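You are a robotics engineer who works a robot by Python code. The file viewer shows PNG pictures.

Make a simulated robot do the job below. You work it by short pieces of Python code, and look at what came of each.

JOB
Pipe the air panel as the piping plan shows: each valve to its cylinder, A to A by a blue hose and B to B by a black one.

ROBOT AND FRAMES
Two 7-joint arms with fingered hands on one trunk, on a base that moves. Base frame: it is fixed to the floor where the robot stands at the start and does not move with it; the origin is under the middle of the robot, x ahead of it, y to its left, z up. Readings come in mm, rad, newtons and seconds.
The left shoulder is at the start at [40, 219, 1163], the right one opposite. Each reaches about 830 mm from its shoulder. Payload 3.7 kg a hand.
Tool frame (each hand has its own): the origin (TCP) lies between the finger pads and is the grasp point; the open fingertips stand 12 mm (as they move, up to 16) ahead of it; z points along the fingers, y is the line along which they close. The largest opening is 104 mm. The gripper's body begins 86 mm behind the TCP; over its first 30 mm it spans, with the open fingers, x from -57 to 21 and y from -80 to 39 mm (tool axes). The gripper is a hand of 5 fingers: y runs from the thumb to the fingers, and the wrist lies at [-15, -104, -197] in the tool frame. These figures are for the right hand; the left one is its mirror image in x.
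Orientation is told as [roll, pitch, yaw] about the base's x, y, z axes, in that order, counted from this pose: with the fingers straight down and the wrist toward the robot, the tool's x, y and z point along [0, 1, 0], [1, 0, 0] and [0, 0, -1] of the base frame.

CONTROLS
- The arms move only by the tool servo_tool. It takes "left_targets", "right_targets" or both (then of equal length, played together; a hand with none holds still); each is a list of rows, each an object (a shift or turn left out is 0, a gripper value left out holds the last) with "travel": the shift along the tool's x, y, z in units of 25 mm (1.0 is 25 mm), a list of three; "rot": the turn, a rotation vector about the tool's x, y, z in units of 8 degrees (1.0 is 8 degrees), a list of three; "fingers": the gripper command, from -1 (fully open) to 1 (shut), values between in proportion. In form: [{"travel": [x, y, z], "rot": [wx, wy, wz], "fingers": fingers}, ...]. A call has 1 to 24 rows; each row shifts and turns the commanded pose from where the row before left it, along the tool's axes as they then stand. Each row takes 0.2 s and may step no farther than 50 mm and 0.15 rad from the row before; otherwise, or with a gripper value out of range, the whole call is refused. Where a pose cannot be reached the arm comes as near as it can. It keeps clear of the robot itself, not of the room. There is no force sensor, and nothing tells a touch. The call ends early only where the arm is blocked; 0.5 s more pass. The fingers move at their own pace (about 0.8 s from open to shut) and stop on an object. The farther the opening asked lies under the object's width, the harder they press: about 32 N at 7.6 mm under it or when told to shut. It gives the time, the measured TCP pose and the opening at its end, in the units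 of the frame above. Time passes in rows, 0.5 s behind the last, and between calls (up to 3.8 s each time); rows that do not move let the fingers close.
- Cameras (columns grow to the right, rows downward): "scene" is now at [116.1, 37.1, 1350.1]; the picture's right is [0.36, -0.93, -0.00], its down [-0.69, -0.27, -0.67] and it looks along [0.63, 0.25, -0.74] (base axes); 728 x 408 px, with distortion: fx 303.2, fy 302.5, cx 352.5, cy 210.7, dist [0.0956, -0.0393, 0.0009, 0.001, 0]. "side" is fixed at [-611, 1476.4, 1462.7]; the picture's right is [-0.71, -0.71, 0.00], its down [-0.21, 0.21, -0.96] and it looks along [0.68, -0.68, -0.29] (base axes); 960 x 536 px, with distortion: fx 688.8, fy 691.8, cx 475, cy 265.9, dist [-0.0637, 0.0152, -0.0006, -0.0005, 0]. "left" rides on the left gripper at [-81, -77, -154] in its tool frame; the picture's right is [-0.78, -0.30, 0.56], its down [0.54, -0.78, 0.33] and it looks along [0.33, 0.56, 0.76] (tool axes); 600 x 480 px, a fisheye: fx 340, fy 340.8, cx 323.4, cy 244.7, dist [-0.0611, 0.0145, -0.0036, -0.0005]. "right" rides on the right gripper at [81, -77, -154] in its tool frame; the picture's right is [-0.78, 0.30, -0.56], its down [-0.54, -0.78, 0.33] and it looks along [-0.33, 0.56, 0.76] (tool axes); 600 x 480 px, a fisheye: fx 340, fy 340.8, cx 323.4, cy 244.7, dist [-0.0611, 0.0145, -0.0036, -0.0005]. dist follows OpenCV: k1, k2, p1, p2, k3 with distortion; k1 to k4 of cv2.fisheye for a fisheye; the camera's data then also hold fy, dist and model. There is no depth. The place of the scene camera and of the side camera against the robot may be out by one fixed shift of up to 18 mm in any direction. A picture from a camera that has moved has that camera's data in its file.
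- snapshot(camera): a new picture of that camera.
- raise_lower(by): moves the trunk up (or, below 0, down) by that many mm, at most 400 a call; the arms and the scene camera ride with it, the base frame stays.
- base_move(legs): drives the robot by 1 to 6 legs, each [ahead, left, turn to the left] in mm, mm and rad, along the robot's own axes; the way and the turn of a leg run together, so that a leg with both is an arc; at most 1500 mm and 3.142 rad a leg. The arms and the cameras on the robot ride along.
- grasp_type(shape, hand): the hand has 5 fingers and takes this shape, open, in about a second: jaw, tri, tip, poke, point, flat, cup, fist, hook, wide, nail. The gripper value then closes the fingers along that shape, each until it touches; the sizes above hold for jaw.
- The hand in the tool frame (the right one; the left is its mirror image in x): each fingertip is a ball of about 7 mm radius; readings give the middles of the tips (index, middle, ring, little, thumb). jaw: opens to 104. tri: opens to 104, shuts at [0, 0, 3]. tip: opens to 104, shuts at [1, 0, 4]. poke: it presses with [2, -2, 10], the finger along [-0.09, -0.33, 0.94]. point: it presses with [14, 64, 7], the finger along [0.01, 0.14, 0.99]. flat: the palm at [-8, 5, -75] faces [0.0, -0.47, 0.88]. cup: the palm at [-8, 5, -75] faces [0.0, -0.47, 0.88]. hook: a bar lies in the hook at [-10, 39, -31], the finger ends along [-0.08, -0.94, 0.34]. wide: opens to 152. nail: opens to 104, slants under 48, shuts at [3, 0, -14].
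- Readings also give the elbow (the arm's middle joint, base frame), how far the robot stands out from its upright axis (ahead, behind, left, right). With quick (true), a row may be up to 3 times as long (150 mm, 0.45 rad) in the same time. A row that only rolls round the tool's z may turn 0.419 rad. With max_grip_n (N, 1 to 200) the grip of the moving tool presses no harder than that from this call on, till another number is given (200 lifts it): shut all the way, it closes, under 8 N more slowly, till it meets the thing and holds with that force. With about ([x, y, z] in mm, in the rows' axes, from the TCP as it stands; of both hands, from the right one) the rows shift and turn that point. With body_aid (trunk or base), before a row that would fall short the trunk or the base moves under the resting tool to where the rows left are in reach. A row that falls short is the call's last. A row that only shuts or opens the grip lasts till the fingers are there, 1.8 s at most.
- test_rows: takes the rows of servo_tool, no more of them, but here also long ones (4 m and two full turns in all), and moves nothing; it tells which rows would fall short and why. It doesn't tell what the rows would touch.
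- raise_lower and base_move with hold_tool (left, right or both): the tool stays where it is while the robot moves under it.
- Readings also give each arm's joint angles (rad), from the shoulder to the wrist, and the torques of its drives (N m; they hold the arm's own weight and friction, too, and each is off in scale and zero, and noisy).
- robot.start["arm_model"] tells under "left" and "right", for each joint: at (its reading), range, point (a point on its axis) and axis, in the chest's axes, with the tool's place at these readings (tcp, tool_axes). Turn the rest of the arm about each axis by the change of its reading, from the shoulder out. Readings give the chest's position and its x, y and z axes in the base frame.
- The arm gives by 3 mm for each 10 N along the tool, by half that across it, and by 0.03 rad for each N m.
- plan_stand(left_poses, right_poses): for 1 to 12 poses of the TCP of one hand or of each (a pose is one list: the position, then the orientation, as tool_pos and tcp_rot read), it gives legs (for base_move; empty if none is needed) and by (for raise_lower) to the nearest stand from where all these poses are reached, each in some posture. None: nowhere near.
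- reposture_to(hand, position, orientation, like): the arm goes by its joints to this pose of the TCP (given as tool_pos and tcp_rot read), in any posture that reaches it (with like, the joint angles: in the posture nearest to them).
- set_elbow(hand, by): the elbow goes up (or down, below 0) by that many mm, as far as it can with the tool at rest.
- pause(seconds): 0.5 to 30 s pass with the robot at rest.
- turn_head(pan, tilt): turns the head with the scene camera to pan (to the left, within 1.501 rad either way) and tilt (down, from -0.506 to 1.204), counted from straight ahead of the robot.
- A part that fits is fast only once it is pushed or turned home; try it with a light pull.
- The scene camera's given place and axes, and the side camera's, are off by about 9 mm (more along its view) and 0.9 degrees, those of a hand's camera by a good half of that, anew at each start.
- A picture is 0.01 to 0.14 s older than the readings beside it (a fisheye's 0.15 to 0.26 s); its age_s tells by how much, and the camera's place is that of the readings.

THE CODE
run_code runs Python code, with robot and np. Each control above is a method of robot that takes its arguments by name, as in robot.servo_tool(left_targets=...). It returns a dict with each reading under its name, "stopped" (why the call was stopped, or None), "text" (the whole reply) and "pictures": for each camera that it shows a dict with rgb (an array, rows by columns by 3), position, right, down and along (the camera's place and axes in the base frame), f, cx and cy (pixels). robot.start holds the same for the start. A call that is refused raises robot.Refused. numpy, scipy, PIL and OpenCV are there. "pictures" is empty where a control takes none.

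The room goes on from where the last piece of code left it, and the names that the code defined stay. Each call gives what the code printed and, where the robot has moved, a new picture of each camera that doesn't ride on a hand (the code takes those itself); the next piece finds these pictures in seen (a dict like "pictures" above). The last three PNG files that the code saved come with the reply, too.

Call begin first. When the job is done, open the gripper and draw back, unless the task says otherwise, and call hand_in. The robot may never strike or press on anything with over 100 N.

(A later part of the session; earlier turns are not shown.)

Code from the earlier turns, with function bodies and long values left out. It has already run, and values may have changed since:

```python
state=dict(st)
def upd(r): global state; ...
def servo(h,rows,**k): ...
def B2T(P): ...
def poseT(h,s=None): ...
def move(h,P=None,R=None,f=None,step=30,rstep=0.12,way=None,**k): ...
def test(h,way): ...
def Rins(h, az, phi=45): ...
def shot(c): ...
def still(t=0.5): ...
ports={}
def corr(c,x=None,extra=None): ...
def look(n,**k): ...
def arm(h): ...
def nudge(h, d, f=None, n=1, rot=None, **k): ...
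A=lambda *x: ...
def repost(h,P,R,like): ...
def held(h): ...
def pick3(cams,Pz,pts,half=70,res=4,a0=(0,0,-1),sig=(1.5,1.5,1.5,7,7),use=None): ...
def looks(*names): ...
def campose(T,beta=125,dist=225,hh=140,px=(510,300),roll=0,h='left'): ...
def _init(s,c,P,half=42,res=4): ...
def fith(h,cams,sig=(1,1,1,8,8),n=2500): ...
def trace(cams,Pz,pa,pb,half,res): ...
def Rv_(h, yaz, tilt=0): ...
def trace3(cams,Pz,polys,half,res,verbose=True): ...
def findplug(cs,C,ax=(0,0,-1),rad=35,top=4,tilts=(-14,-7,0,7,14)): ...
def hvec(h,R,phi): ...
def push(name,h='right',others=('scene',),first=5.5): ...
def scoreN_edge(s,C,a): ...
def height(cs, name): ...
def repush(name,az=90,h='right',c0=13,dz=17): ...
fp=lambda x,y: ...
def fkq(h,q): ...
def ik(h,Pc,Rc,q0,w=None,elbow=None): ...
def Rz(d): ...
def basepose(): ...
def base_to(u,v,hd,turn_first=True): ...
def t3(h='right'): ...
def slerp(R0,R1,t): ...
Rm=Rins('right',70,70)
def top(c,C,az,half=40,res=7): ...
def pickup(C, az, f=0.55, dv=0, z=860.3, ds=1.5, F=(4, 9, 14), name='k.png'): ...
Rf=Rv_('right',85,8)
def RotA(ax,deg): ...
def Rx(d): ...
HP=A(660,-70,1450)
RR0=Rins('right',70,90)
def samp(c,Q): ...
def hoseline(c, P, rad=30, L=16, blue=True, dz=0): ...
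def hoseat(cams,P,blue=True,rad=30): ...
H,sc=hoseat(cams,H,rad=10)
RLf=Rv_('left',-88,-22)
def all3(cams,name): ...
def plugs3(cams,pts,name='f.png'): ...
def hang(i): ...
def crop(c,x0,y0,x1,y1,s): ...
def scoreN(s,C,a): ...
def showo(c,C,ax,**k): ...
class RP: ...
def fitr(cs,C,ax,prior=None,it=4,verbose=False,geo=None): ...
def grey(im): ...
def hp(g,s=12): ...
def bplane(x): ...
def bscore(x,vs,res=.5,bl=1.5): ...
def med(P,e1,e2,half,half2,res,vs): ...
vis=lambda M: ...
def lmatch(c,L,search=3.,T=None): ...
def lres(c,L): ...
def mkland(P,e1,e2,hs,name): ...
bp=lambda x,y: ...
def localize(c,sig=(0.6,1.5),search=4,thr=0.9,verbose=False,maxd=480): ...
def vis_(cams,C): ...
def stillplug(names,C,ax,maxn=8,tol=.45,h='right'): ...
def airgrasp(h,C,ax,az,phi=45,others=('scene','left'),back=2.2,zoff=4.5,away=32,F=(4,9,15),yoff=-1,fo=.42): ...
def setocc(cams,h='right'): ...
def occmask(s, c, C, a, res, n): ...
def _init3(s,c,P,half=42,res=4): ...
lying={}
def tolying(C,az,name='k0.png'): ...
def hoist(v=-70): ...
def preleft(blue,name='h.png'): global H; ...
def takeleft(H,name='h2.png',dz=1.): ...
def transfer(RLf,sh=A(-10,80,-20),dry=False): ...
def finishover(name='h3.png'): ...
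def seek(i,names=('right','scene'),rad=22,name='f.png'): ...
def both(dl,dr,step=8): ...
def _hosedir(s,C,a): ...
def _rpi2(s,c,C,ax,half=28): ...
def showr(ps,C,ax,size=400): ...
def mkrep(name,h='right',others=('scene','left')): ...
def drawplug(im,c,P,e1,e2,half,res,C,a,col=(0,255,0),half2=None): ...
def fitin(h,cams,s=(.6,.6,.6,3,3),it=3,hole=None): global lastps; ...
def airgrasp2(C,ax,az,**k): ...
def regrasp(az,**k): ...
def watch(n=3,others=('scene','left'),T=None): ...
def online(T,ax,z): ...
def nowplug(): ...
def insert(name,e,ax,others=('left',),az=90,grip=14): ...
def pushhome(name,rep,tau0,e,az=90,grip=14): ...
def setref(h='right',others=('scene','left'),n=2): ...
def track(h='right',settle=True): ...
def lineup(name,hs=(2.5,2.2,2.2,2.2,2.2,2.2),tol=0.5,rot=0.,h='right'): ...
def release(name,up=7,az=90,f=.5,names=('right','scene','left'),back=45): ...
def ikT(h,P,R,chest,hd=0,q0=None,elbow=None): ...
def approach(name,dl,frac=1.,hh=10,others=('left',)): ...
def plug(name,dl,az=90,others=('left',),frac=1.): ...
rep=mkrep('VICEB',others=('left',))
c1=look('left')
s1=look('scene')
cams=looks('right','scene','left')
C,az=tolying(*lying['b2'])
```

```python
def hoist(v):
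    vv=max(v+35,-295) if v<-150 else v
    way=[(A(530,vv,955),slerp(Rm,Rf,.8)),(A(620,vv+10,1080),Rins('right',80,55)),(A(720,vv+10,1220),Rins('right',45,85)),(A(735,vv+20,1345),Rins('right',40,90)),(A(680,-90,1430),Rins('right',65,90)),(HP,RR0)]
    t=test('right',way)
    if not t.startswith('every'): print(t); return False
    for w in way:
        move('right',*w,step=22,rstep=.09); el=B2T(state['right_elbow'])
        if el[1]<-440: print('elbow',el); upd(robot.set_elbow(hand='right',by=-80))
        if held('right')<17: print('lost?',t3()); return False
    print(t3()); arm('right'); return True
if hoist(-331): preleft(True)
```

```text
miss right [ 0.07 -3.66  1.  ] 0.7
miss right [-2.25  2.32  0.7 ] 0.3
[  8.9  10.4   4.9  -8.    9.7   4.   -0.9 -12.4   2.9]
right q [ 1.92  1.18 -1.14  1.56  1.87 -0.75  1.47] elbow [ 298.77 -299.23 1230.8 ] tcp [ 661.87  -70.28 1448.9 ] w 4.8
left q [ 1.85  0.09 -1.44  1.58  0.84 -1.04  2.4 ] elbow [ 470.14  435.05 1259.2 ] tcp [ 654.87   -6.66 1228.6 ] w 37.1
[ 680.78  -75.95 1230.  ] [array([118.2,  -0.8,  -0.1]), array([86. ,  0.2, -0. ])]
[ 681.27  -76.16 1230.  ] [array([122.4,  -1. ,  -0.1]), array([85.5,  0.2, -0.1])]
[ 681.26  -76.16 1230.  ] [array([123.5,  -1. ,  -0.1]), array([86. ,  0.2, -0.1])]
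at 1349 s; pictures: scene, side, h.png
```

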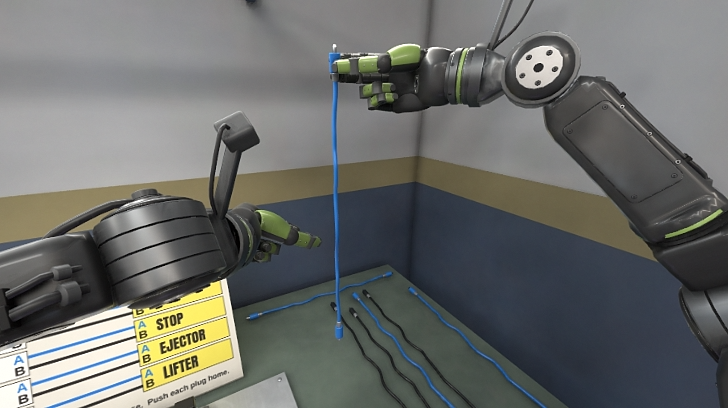

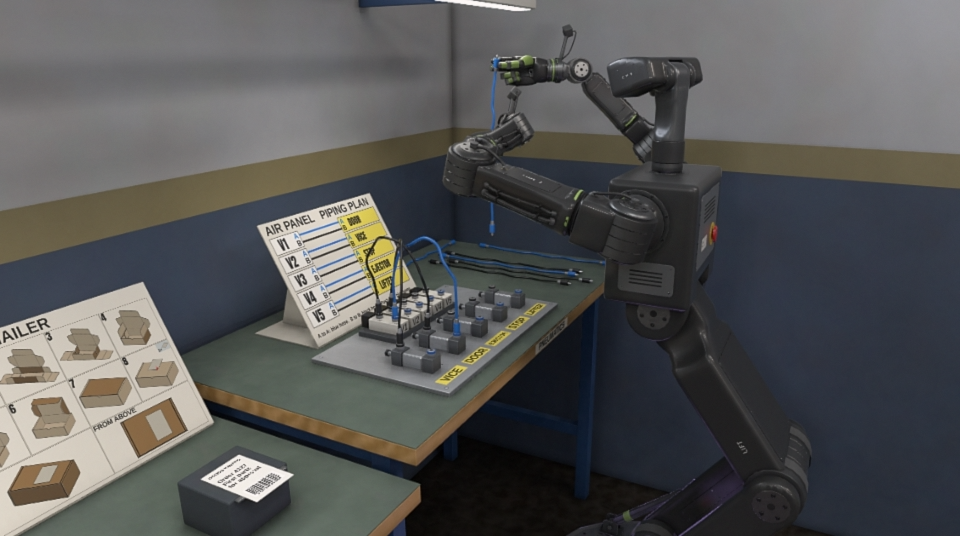

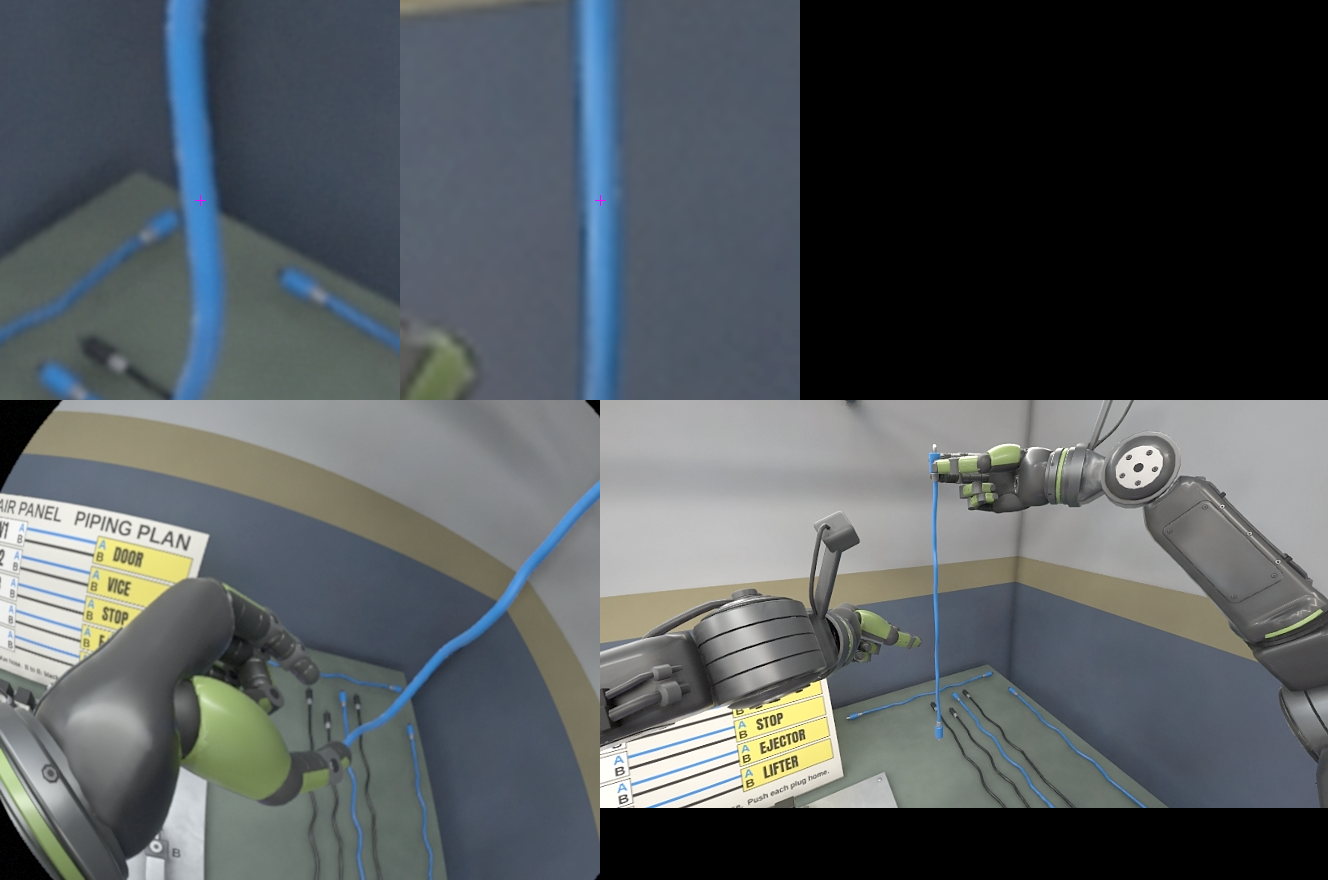

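```python
upd(robot.set_elbow(hand='right',by=-65)); arm('right'); still(1.5)
cams=[corr(shot(n)) for n in ('left','scene')]; H,sc=hoseat(cams,H,True,rad=10); print(H,sc)
takeleft(H); print(transfer(RLf,dry=True))
```

```text
right q [ 1.46  0.88 -0.31  1.55  1.46 -1.16  1.52] elbow [ 377.08 -255.83 1169.8 ] tcp [ 661.51  -71.12 1448.3 ] w 4.8
[ 683.17  -75.89 1230.  ] [array([117. ,  -1.8,  -0.2]), array([82.2, -1. , -0.1])]
miss left [-2.36  1.36 -1.53] 0.2
[-1.5 -0.1  3.3 -0.1 -8.9  3. ] 0.0
left q [ 1.89 -0.14 -1.51  1.22  0.89 -0.92  2.35] elbow [ 461.54  357.69 1273.6 ] tcp [ 685.42  -76.02 1232.  ] w 0.0
every row is in reach
every row is in reach
True
at 1359 s; pictures: scene, side, h2.png
```

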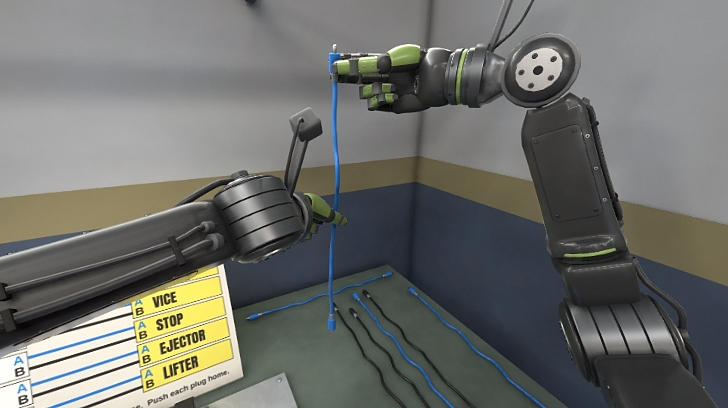

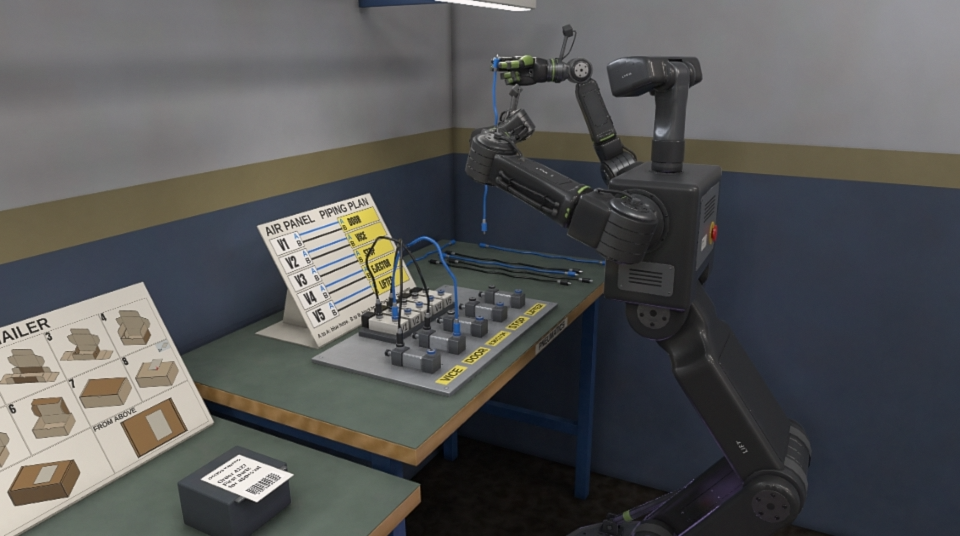

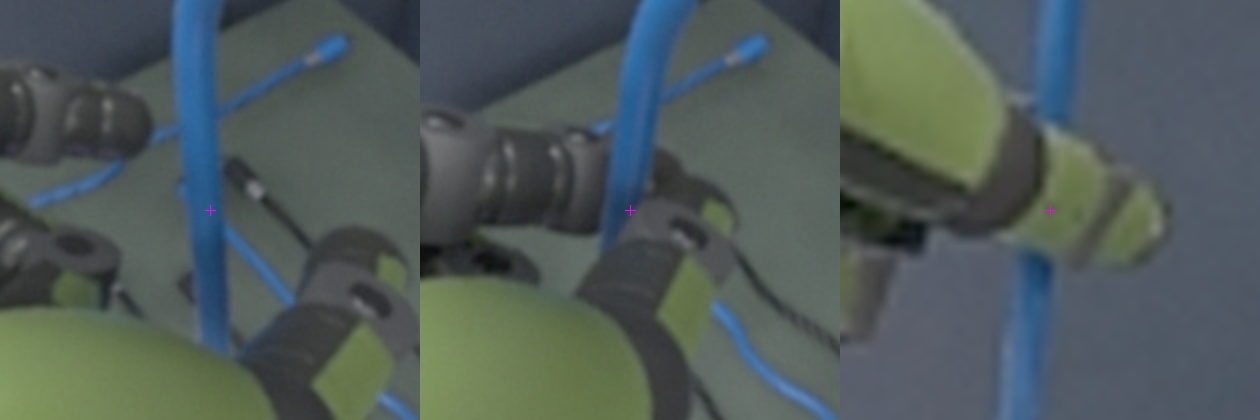

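```python
cams=finishover(); arm('right'); print(poseT('left'))
```

```text
[  8.7   8.8   5.2  -9.    9.3   3.8  -1.  -11.5   3.1]
left q [ 1.85 -0.17 -1.32  0.56  2.27 -1.15 -0.81] elbow [ 462.8   352.91 1260.8 ] tcp [ 674.98    3.72 1212.2 ] w 0.0
right q [ 0.37 -0.02  0.44  1.76  2.55 -1.53 -1.02] elbow [300.16 -20.03 879.1 ] tcp [ 486.89    3.81 1164.3 ] w 1.2
right q [-0.31  1.83  0.24  1.88  2.39 -0.57  0.28] elbow [ 212.3  -321.42 1252.4 ] tcp [ 600.56  -90.23 1079.3 ] w 30.8
(array([ 675.02,    3.5 , 1212.  ]), array([[ 1.  ,  0.04,  0.01],
       [ 0.04, -0.93, -0.38],
       [-0.  ,  0.38, -0.93]]))
at 1377 s; pictures: scene, side, h3.png
```

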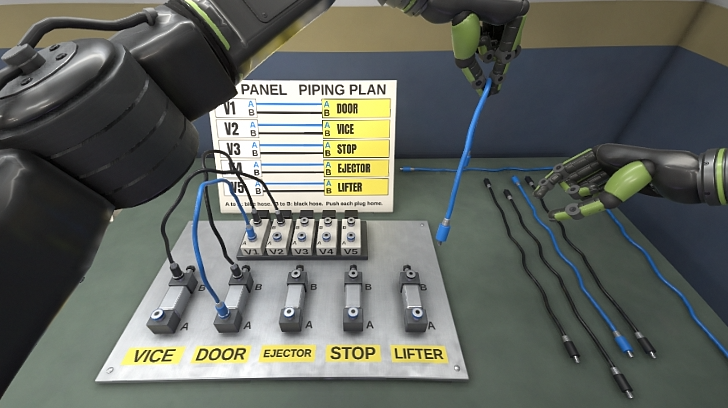

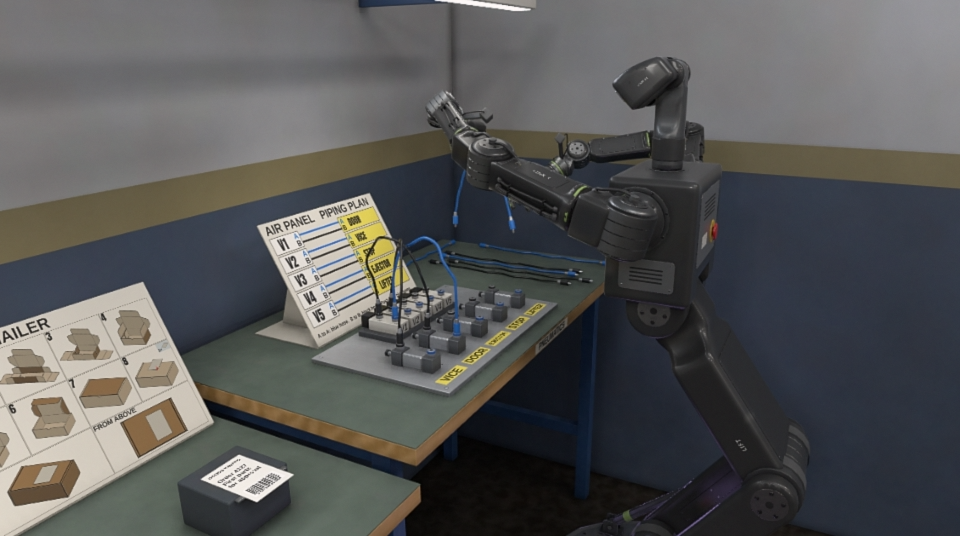

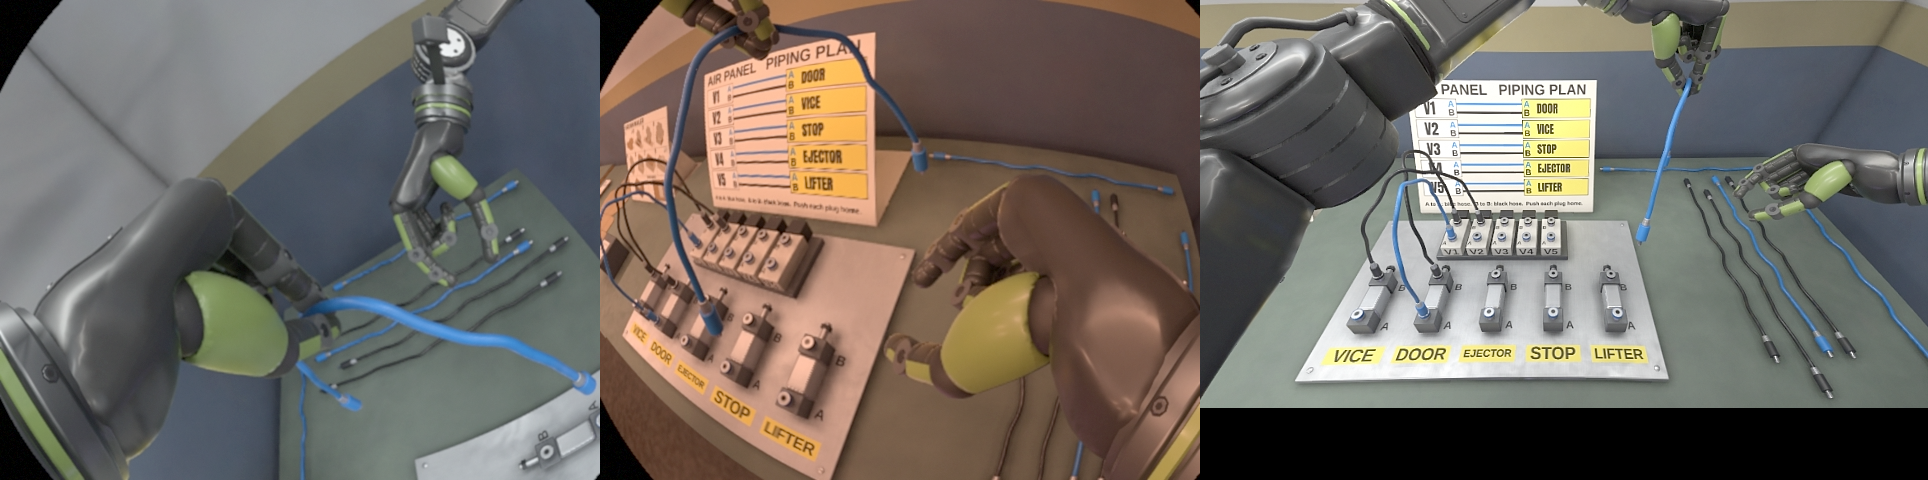

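```python
pl=plugs3(cams,[[(584,381),(112,320),(443,232)],[(352,403),(319,158),None]])
PL,RL=poseT('left'); rel=[((C-PL)@RL,ax@RL) for C,ax in pl]
d=pl[1][0]-pl[0][0]; print(np.linalg.norm(d), np.degrees(np.arctan2(d[1],d[0])))
```

```text
[ 555.32   61.   1065.12] [-0.34  0.17 -0.93] [75, 91, 108] rel left [-119.7    57.5  -146.88] 198.01216319907195
[ 769.58  -31.84 1038.44] [-0.07  0.04 -1.  ] [68, 82] rel left [  94.57  -35.34 -173.56] 200.78099102814713
235.0359655590628 -23.42643573435306
at 1377 s; pictures: f.png
```

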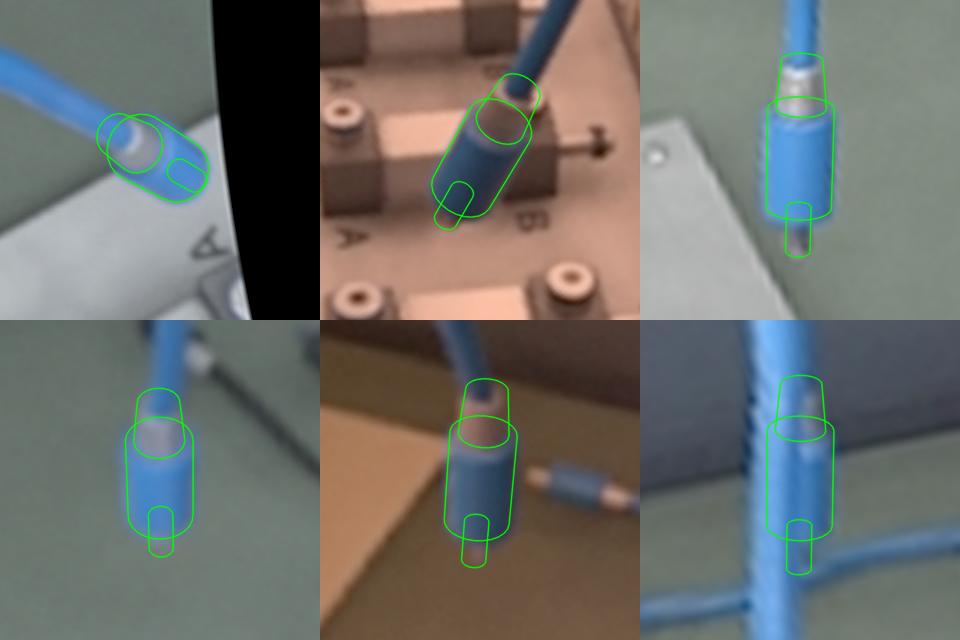

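```python
move('left',A(640,10,1330),Rv_('left',-95,-20),step=15,rstep=.05)
base_to(175,400,0)
print(poseT('left')[0],poseT('right')[0])
Rt=Rv_('left',-109,-20)
Pt=ports['V2A']+A(0,0,46)-Rt@rel[1][0]; print(Pt, Pt+Rt@rel[0][0], ports['VICEA'])
print(test('left',[(A(Pt[0],Pt[1],1325),Rt),(Pt,Rt)])[:300])
arm('right'); arm('left')
cams=looks('left','right','scene'); all3(cams,'a.png')
```

```text
miss left [-17.52   2.51  63.2 ] 4.2
base (array([ 173.85,  401.72, 1170.8 ]), np.float64(0.01426411987623099)) [599.0, 337.0, 285.0, 596.0]
[ 699.49  208.39 1267.4 ] [ 641.28  110.33 1079.6 ]
[ 612.8   398.54 1131.77] [524.04 500.07 986.77] [529.07 497.06 903.08]
every row is in reach
left fingertips at the last pose, as now bent (base frame): [[467.0, 558.0, 1128.0], [477.0, 581.0, 1181.0], [494.0, 584.0, 1187.0], [506.0, 587.0, 1193.0], [469.0, 567.0, 1125.0]]
right q [-0.3   1.83  0.24  1.88  2.39 -0.58  0.28] elbow [ 254.62 -120.41 1250.  ] tcp [ 641.28  110.33 1079.6 ] w 30.8
left q [ 2.   -0.32 -1.31  0.2   2.37 -1.38 -0.92] elbow [ 476.74  506.23 1296.7 ] tcp [ 699.49  208.39 1267.4 ] w 0.0
at 1383 s; pictures: scene, side, a.png
```

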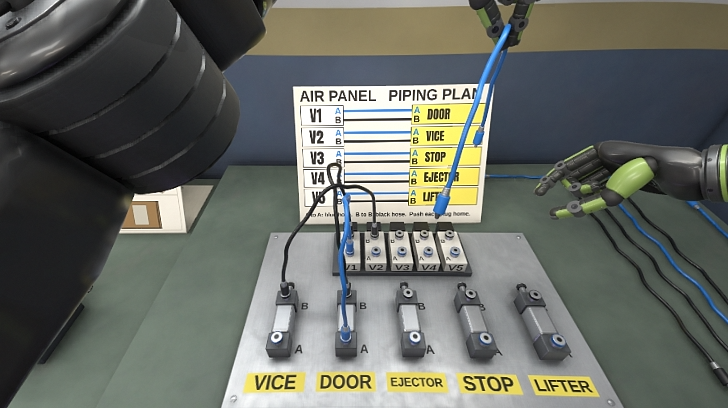

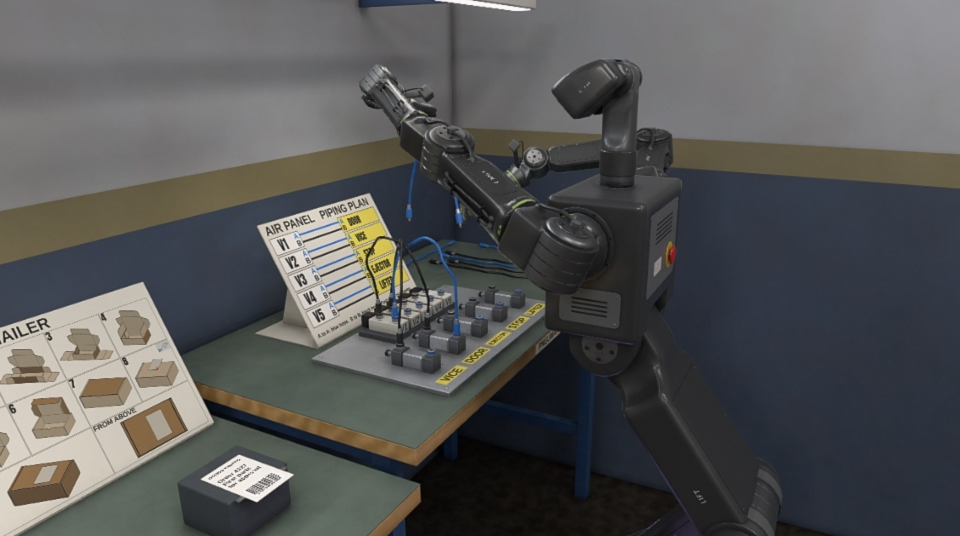

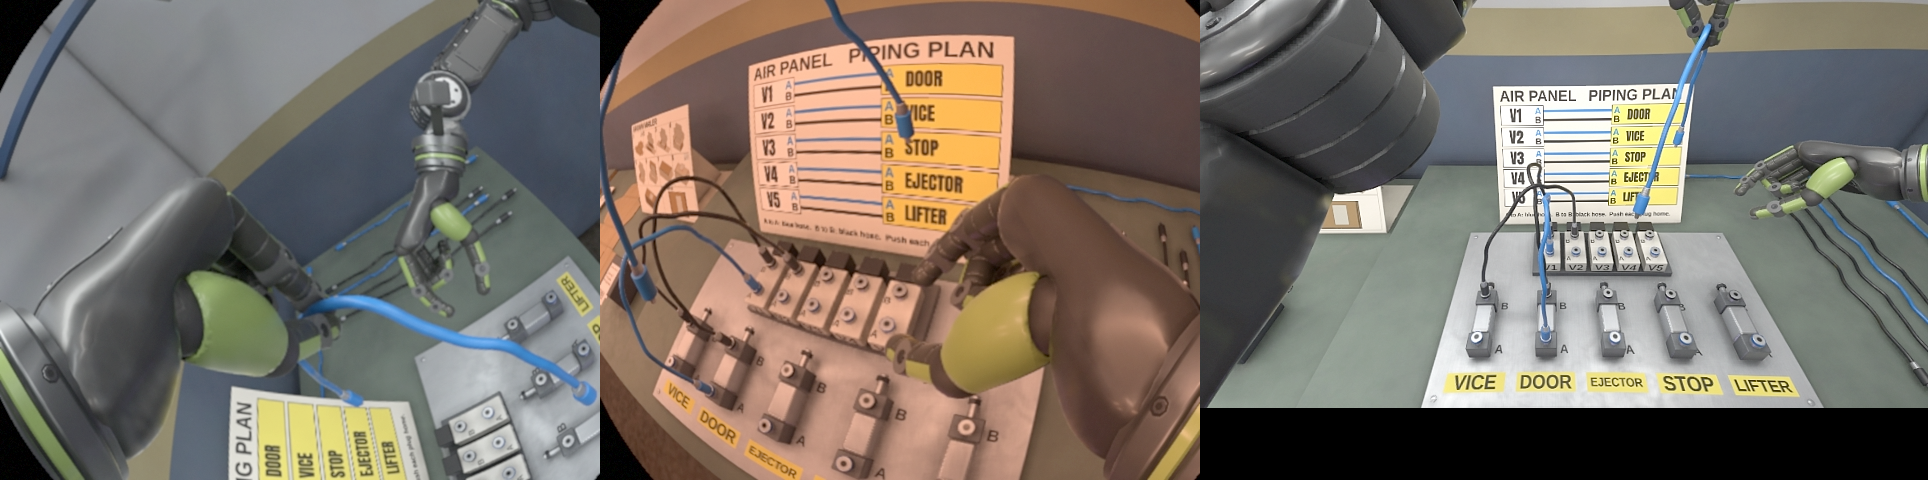

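```python
move('left',way=[(A(650,265,1320),Rv_('left',-102,-20)),(A(Pt[0],Pt[1],1325),Rt)],step=15,rstep=.05); still(1)
move('left',Pt+A(0,0,60),Rt,step=15); still(1)
move('right',ports['V2A']+A(-10,-130,120),Rins('right',90,45),step=25)
arm('right'); arm('left')
cams=looks('left','right','scene'); all3(cams,'a.png')
```

```text
miss left [ 0.67 -2.93  1.7 ] 0.2
miss left [2.43 0.09 1.77] 0.5
right q [-0.76  2.13  0.48  1.92  2.49 -0.19  0.32] elbow [ 345.31  -82.36 1284.3 ] tcp [ 679.14  206.46 1032.5 ] w 30.8
left q [ 1.71  0.47 -1.22  1.35  2.41 -1.38 -0.9 ] elbow [ 496.97  747.88 1219.5 ] tcp [ 611.17  398.   1191.1 ] w 0.0
at 1393 s; pictures: scene, side, a.png
```

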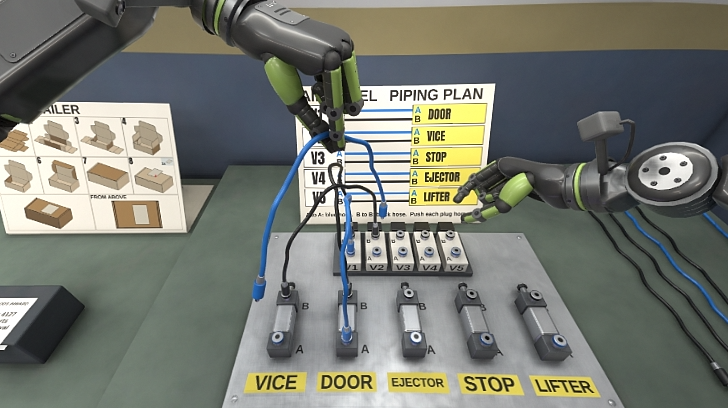

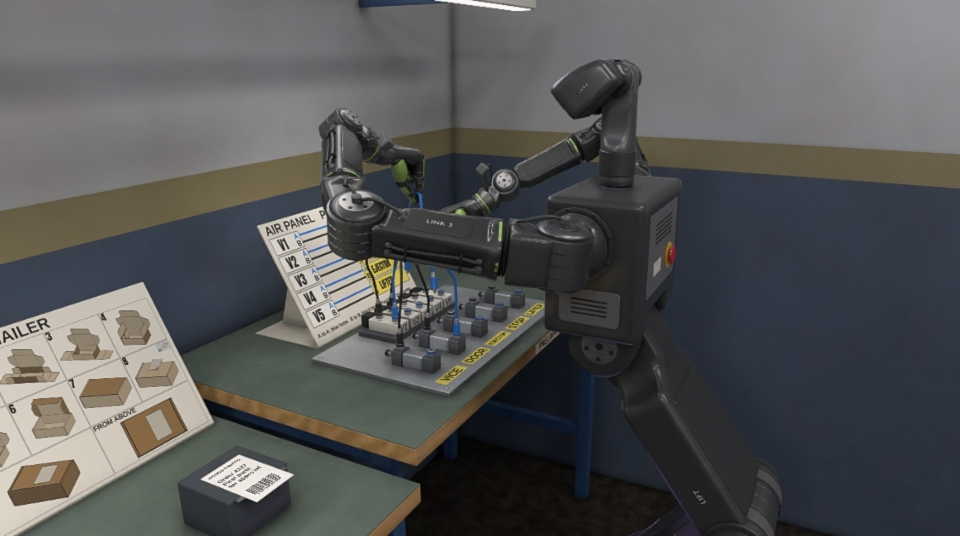

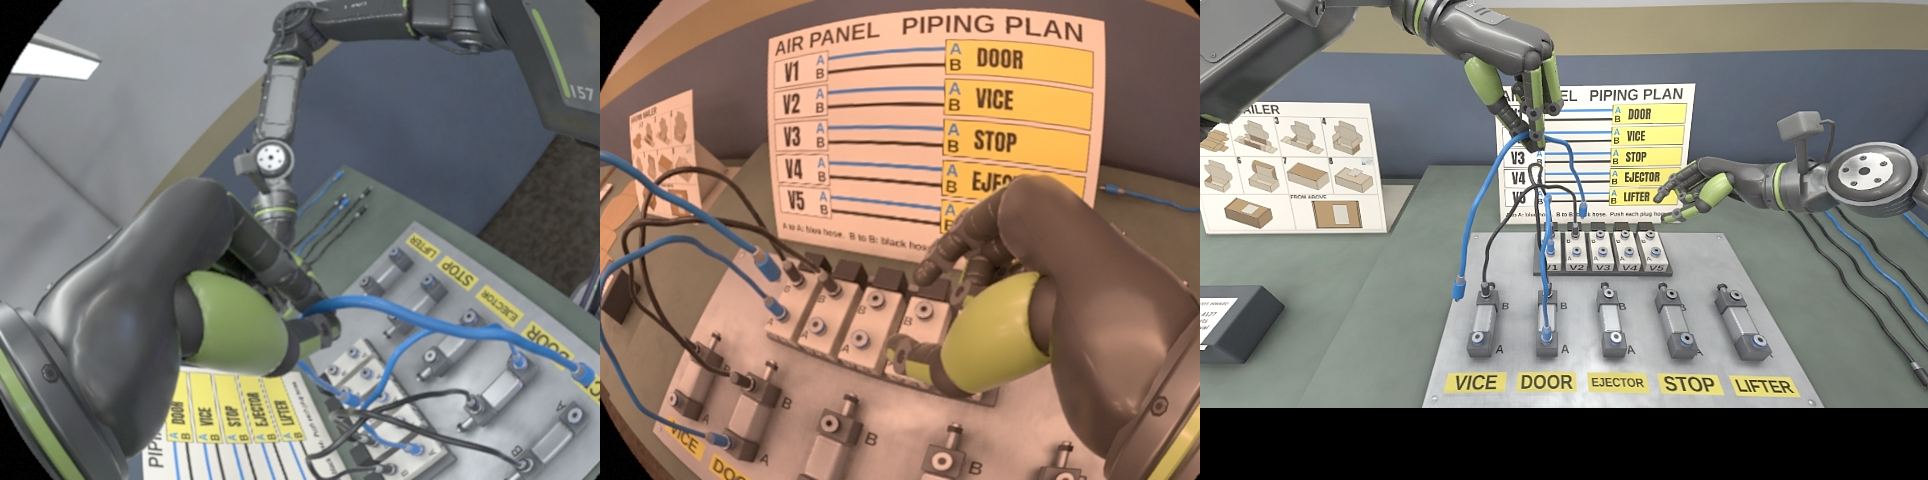

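```python
r=upd(robot.set_elbow(hand='right',by=-120)); arm('right')
move('left',Pt+A(0,-4,0),Rt,step=10); still(1)
move('right',ports['V2A']+A(0,-90,100),Rins('right',90,45),step=25); arm('right')
C,ax=seek(1)
```

```text
right q [-1.14  1.94  1.02  1.92  1.84 -0.42  0.82] elbow [ 332.97 -107.66 1216.8 ] tcp [ 678.95  206.52 1032.3 ] w 30.8
right q [-1.04  2.14  0.77  1.92  1.64 -0.19  1.13] elbow [ 378.57  -75.17 1257.3 ] tcp [ 691.89  247.84 1011.8 ] w 30.8
expected [690.24 333.29 959.28] [-0.04  0.09 -1.  ] found [712.63 347.55 971.05] [-0.1  -0.11 -0.99] [87, 75]
[712.57 347.14 970.78] [-0.13 -0.11 -0.99] [1.03, 2.25]
at 1399 s; pictures: scene, side, e_f.png, f.png
```

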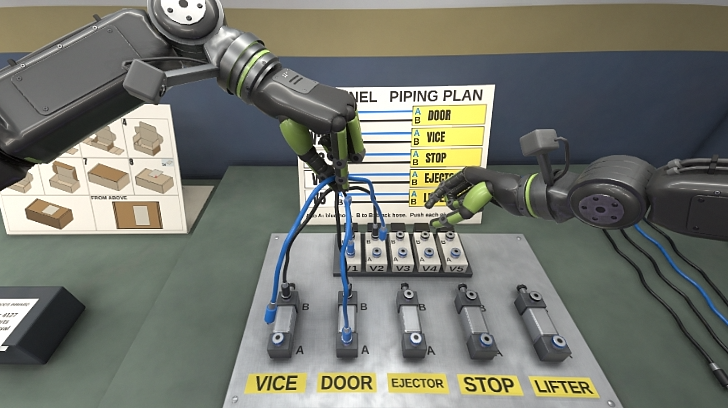

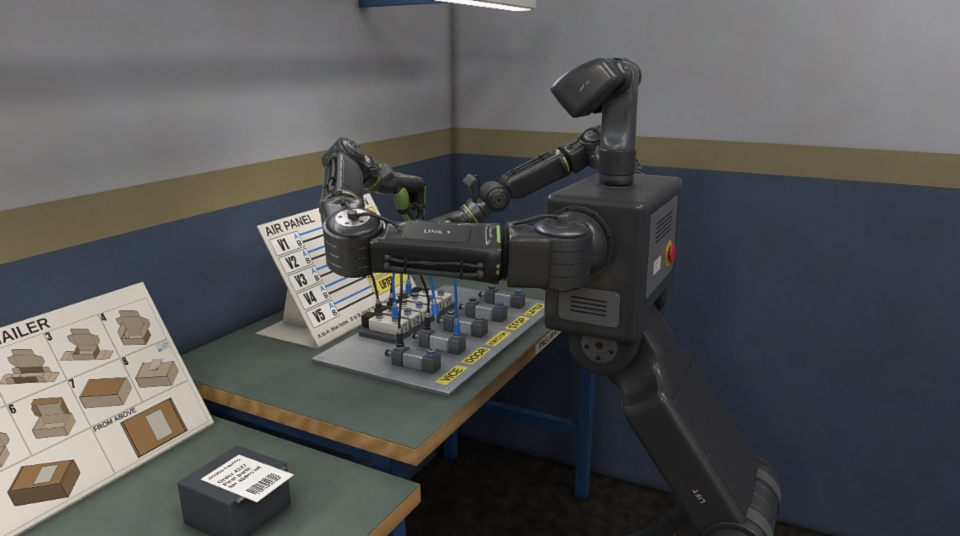

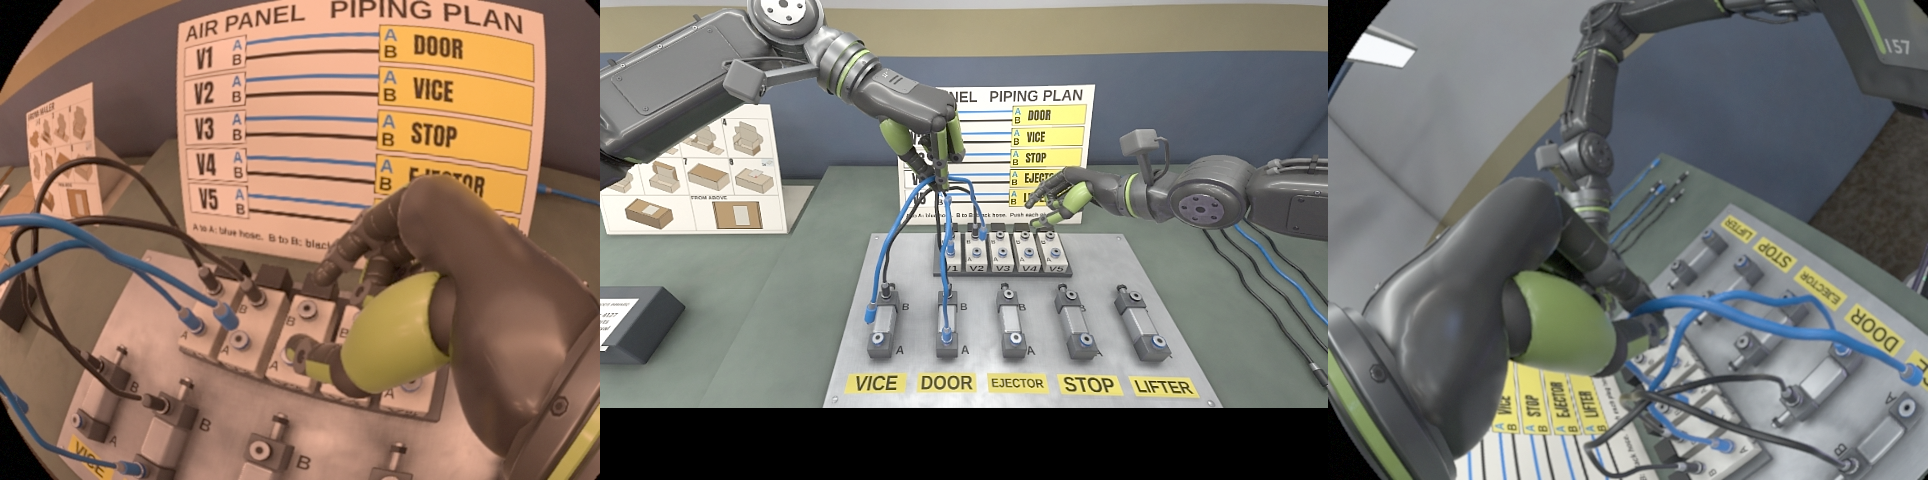

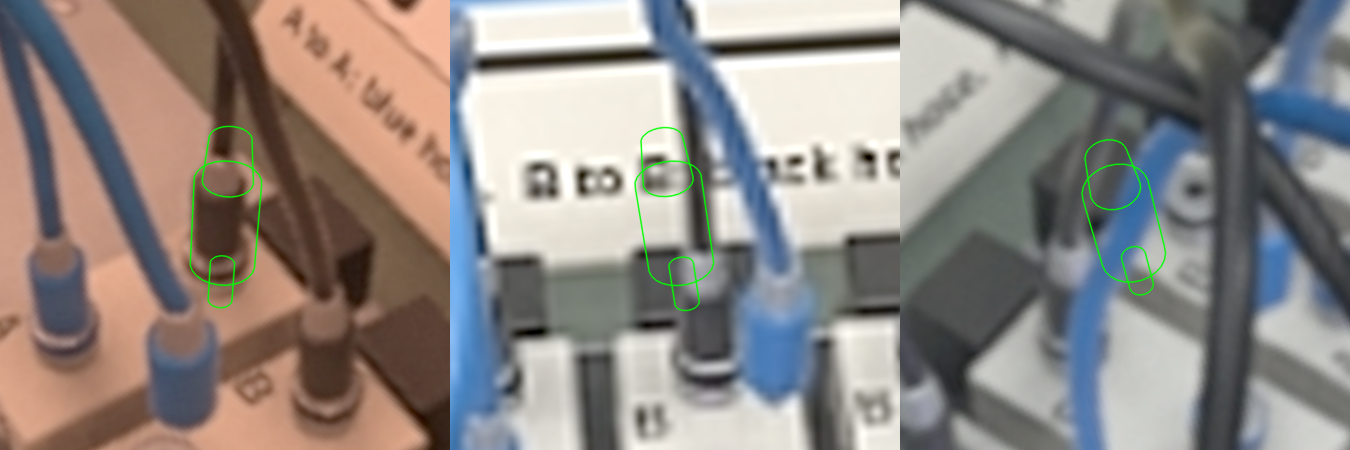

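```python
r=upd(robot.base_move(legs=[[-20,-100,0]],hold_tool='both')); print(r['stopped'],basepose()); arm('right'); arm('left')
r=upd(robot.set_elbow(hand='right',by=-80)); arm('right')
still(1)
cams=looks('right','scene','left'); all3(cams,'a.png')
```

```text
None (array([ 153.71,  304.04, 1173.1 ]), np.float64(0.001630025465754751))
right q [-1.18  2.4   0.95  1.87  0.94 -0.29  1.97] elbow [ 422.64 -113.32 1257.9 ] tcp [ 691.82  250.68 1011.1 ] w 30.8
left q [ 1.59  0.67 -1.23  1.35  2.42 -1.5  -1.09] elbow [ 453.18  706.58 1185.7 ] tcp [ 614.13  397.41 1133.3 ] w 0.0
right q [-1.18  2.4   0.95  1.87  0.94 -0.29  1.97] elbow [ 422.64 -113.32 1257.9 ] tcp [ 691.58  250.24 1011.1 ] w 30.8
at 1404 s; pictures: scene, side, a.png
```

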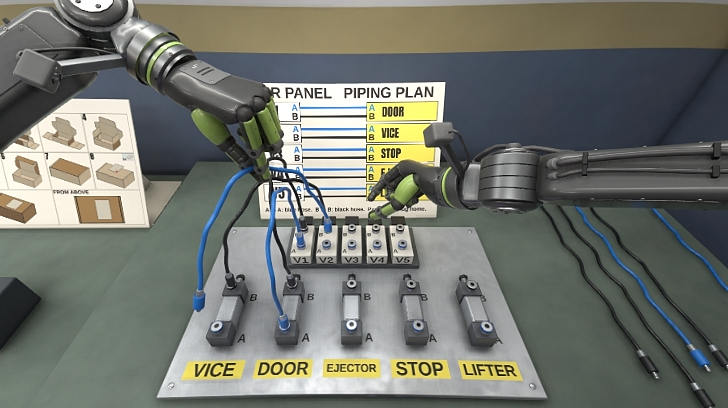

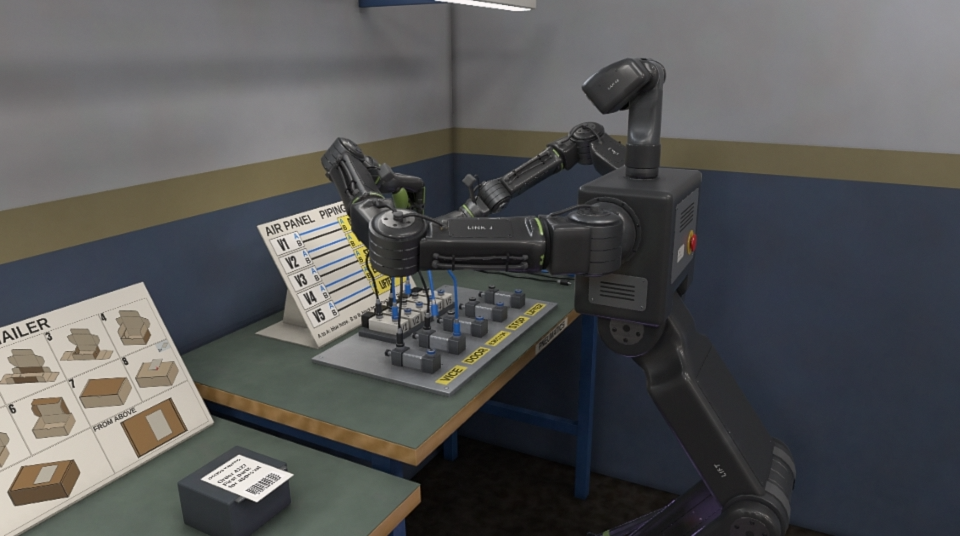

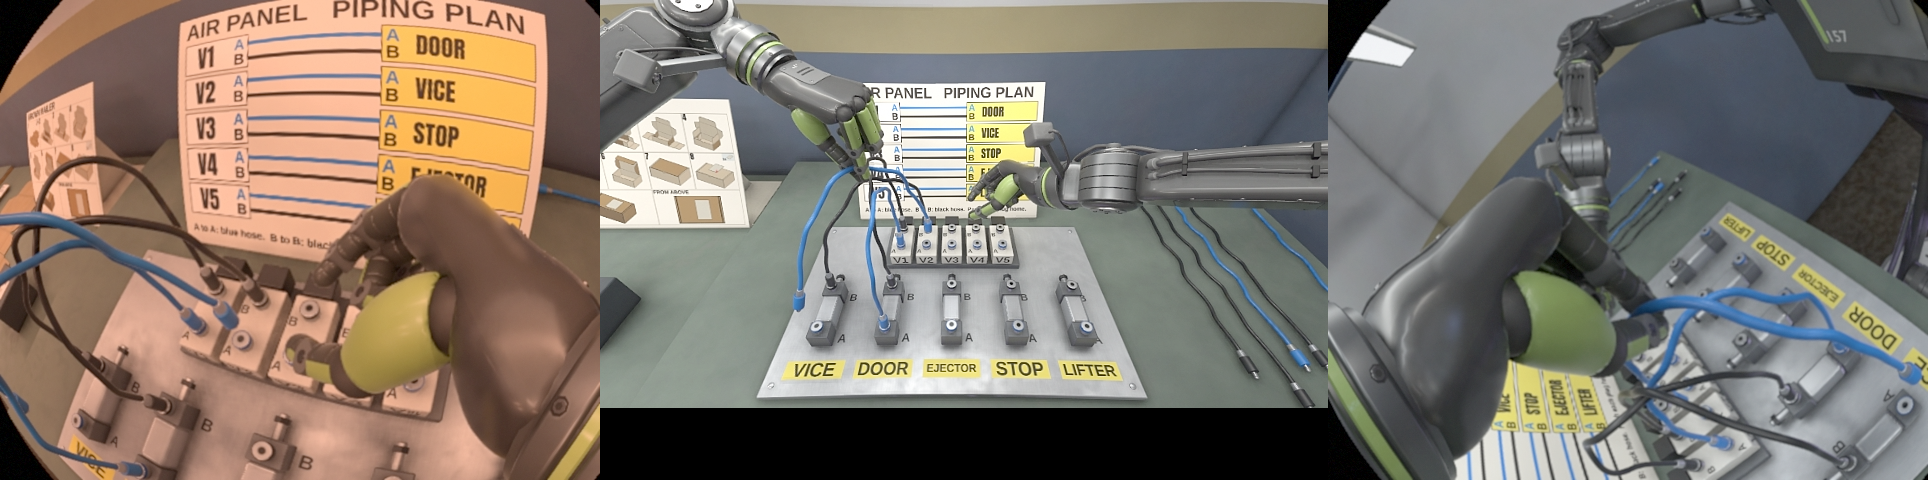

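```python
print([j['range'] for j in robot.start['arm_model']['right']['joints']] if 'joints' in robot.start['arm_model']['right'] else robot.start['arm_model']['right'])
move('right',A(620,90,1120),Rins('right',80,45),step=25); arm('right')
```

```text
{'at': [1.47463, 0.74019, -0.96517, 2.04046, 1.11404, -1.8394, 1.07181], 'range': [[-1.15192, 2.96706], [-0.40143, 2.56563], [-2.56563, 2.56563], [0.03491, 2.51327], [-2.86234, 2.86234], [-2.00713, 2.00713], [-3.00197, 3.00197]], 'point': [[37.6, -151.3, 0.6], [37.6, -219.8, 0.5], [107.5, -284.0, -6.1], [282.8, -421.6, -11.3], [320.8, -348.8, 38.1], [362.1, -180.3, 135.9], [395.3, -180.3, 92.0]], 'axis': [[0.0, -1.0, -0.0006], [-0.0939, 0.0006, -0.9956], [0.7351, -0.6744, -0.0697], [-0.305, -0.4208, 0.8543], [0.2072, 0.8462, 0.4909], [0.6996, -0.4789, 0.5302], [0.6043, 0.0007, -0.7968]], 'slides': [False, False, False, False, False, False, False], 'tcp': [467.2, -165.2, -61.0], 'tool_axes': [[-0.0001, 1.0, 0.0007], [1.0, 0.0001, 0.0031], [0.0031, 0.0007, -1.0]]}
miss right [3.45 1.39 0.1 ] 0.4
right q [-0.36  1.91  0.45  2.14  1.69 -0.49  1.25] elbow [ 245.49 -211.52 1274.1 ] tcp [ 616.55   88.61 1119.9 ] w 30.8
at 1406 s; pictures: scene, side
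```

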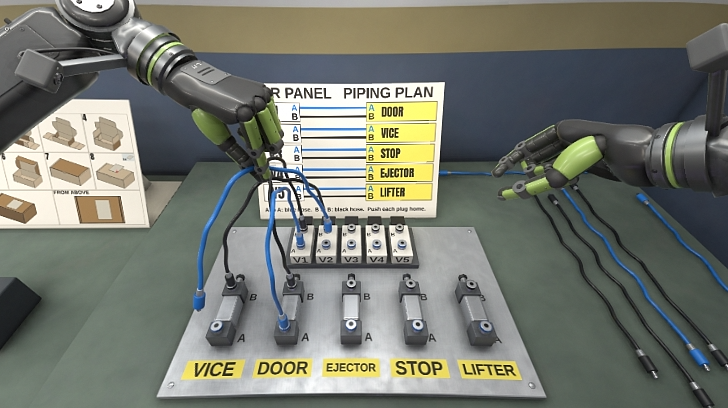

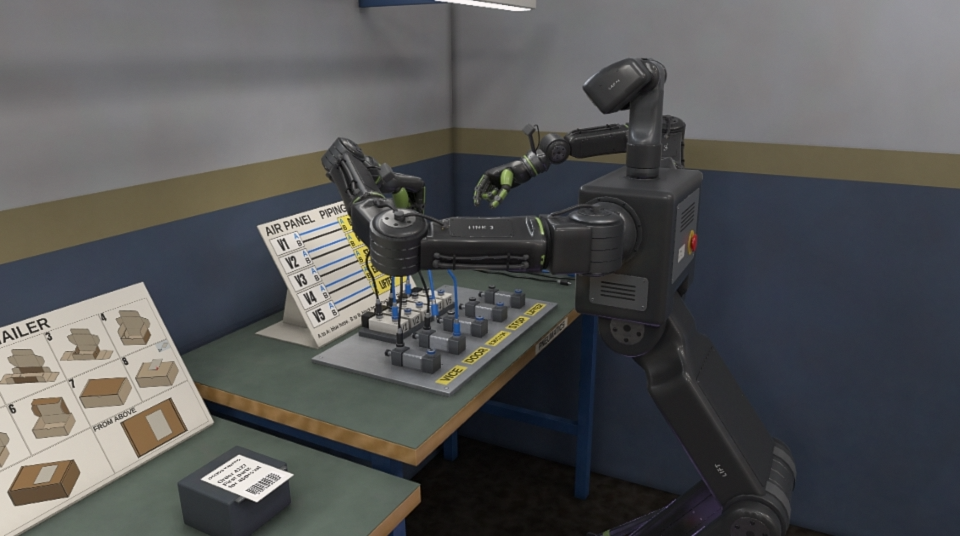

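```python
for i in range(3):
    r=upd(robot.set_elbow(hand='right',by=-90)); arm('right')
    if state['right_joint angles'][1]<1.3: break
ch=basepose()[0]
for P in (A(620,90,1120),A(691,250,1010),A(691,335,925)):
    print(ikT('right',P,Rins('right',90,45),ch,0,q0=[0.65,1.0,-0.5,1.9,1.5,-1.1,0.8]))
```

```text
right q [-1.12  1.75  1.35  2.14  1.55 -0.76  1.28] elbow [ 259.07 -221.11 1199.  ] tcp [ 616.5    89.15 1119.8 ] w 30.8
right q [-1.11  1.75  1.35  2.14  1.55 -0.76  1.28] elbow [ 259.07 -221.11 1199.  ] tcp [ 617.11   89.07 1118.6 ] w 30.8
right q [-1.11  1.75  1.35  2.14  1.55 -0.76  1.28] elbow [ 260.73 -222.87 1201.  ] tcp [ 617.01   89.1  1118.7 ] w 30.8
(array([ 1.06,  1.25, -0.69,  2.  ,  1.66, -1.02,  0.95]), np.float64(0.0), array([ 295.1 , -213.33, 1130.12]))
(array([ 1.05,  0.75, -0.99,  1.85,  1.05, -0.91,  1.27]), np.float64(0.0), array([ 407.64, -119.16, 1060.37]))
(array([ 0.87,  0.48, -1.02,  1.73,  0.72, -0.88,  1.35]), np.float64(0.0), array([418.05, -47.87, 994.03]))
at 1409 s; pictures: scene, side
```

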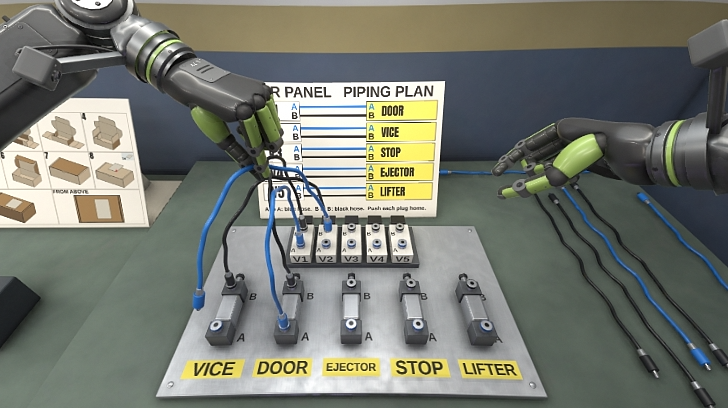

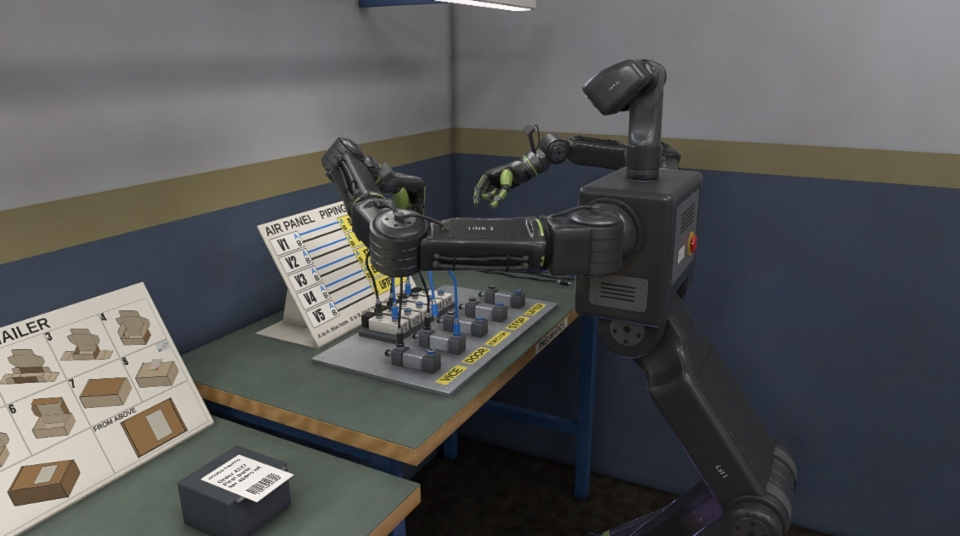

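```python
move('right',A(600,20,1120),Rins('right',80,45),step=25)
r=repost('right',A(600,20,1120),Rins('right',80,45),[0.9,1.1,-0.6,1.9,1.5,-1.1,0.8]); arm('right')
move('right',ports['V2A']+A(0,-90,90),Rins('right',90,45),step=25); arm('right'); still(1)
cams=looks('right','scene','left'); all3(cams,'a.png')
```

```text
right q [-1.07  1.59  1.38  2.05  1.79 -0.87  0.95] elbow [ 215.05 -230.34 1169.6 ] tcp [ 599.55   20.71 1120.9 ] w 30.8
miss right [-2.94  0.74  0.98] 0.1
right q [-1.17  2.41  0.9   1.86  0.89 -0.26  2.03] elbow [ 423.23 -110.36 1253.1 ] tcp [ 693.89  246.5  1000.3 ] w 30.8
at 1420 s; pictures: scene, side, a.png
```

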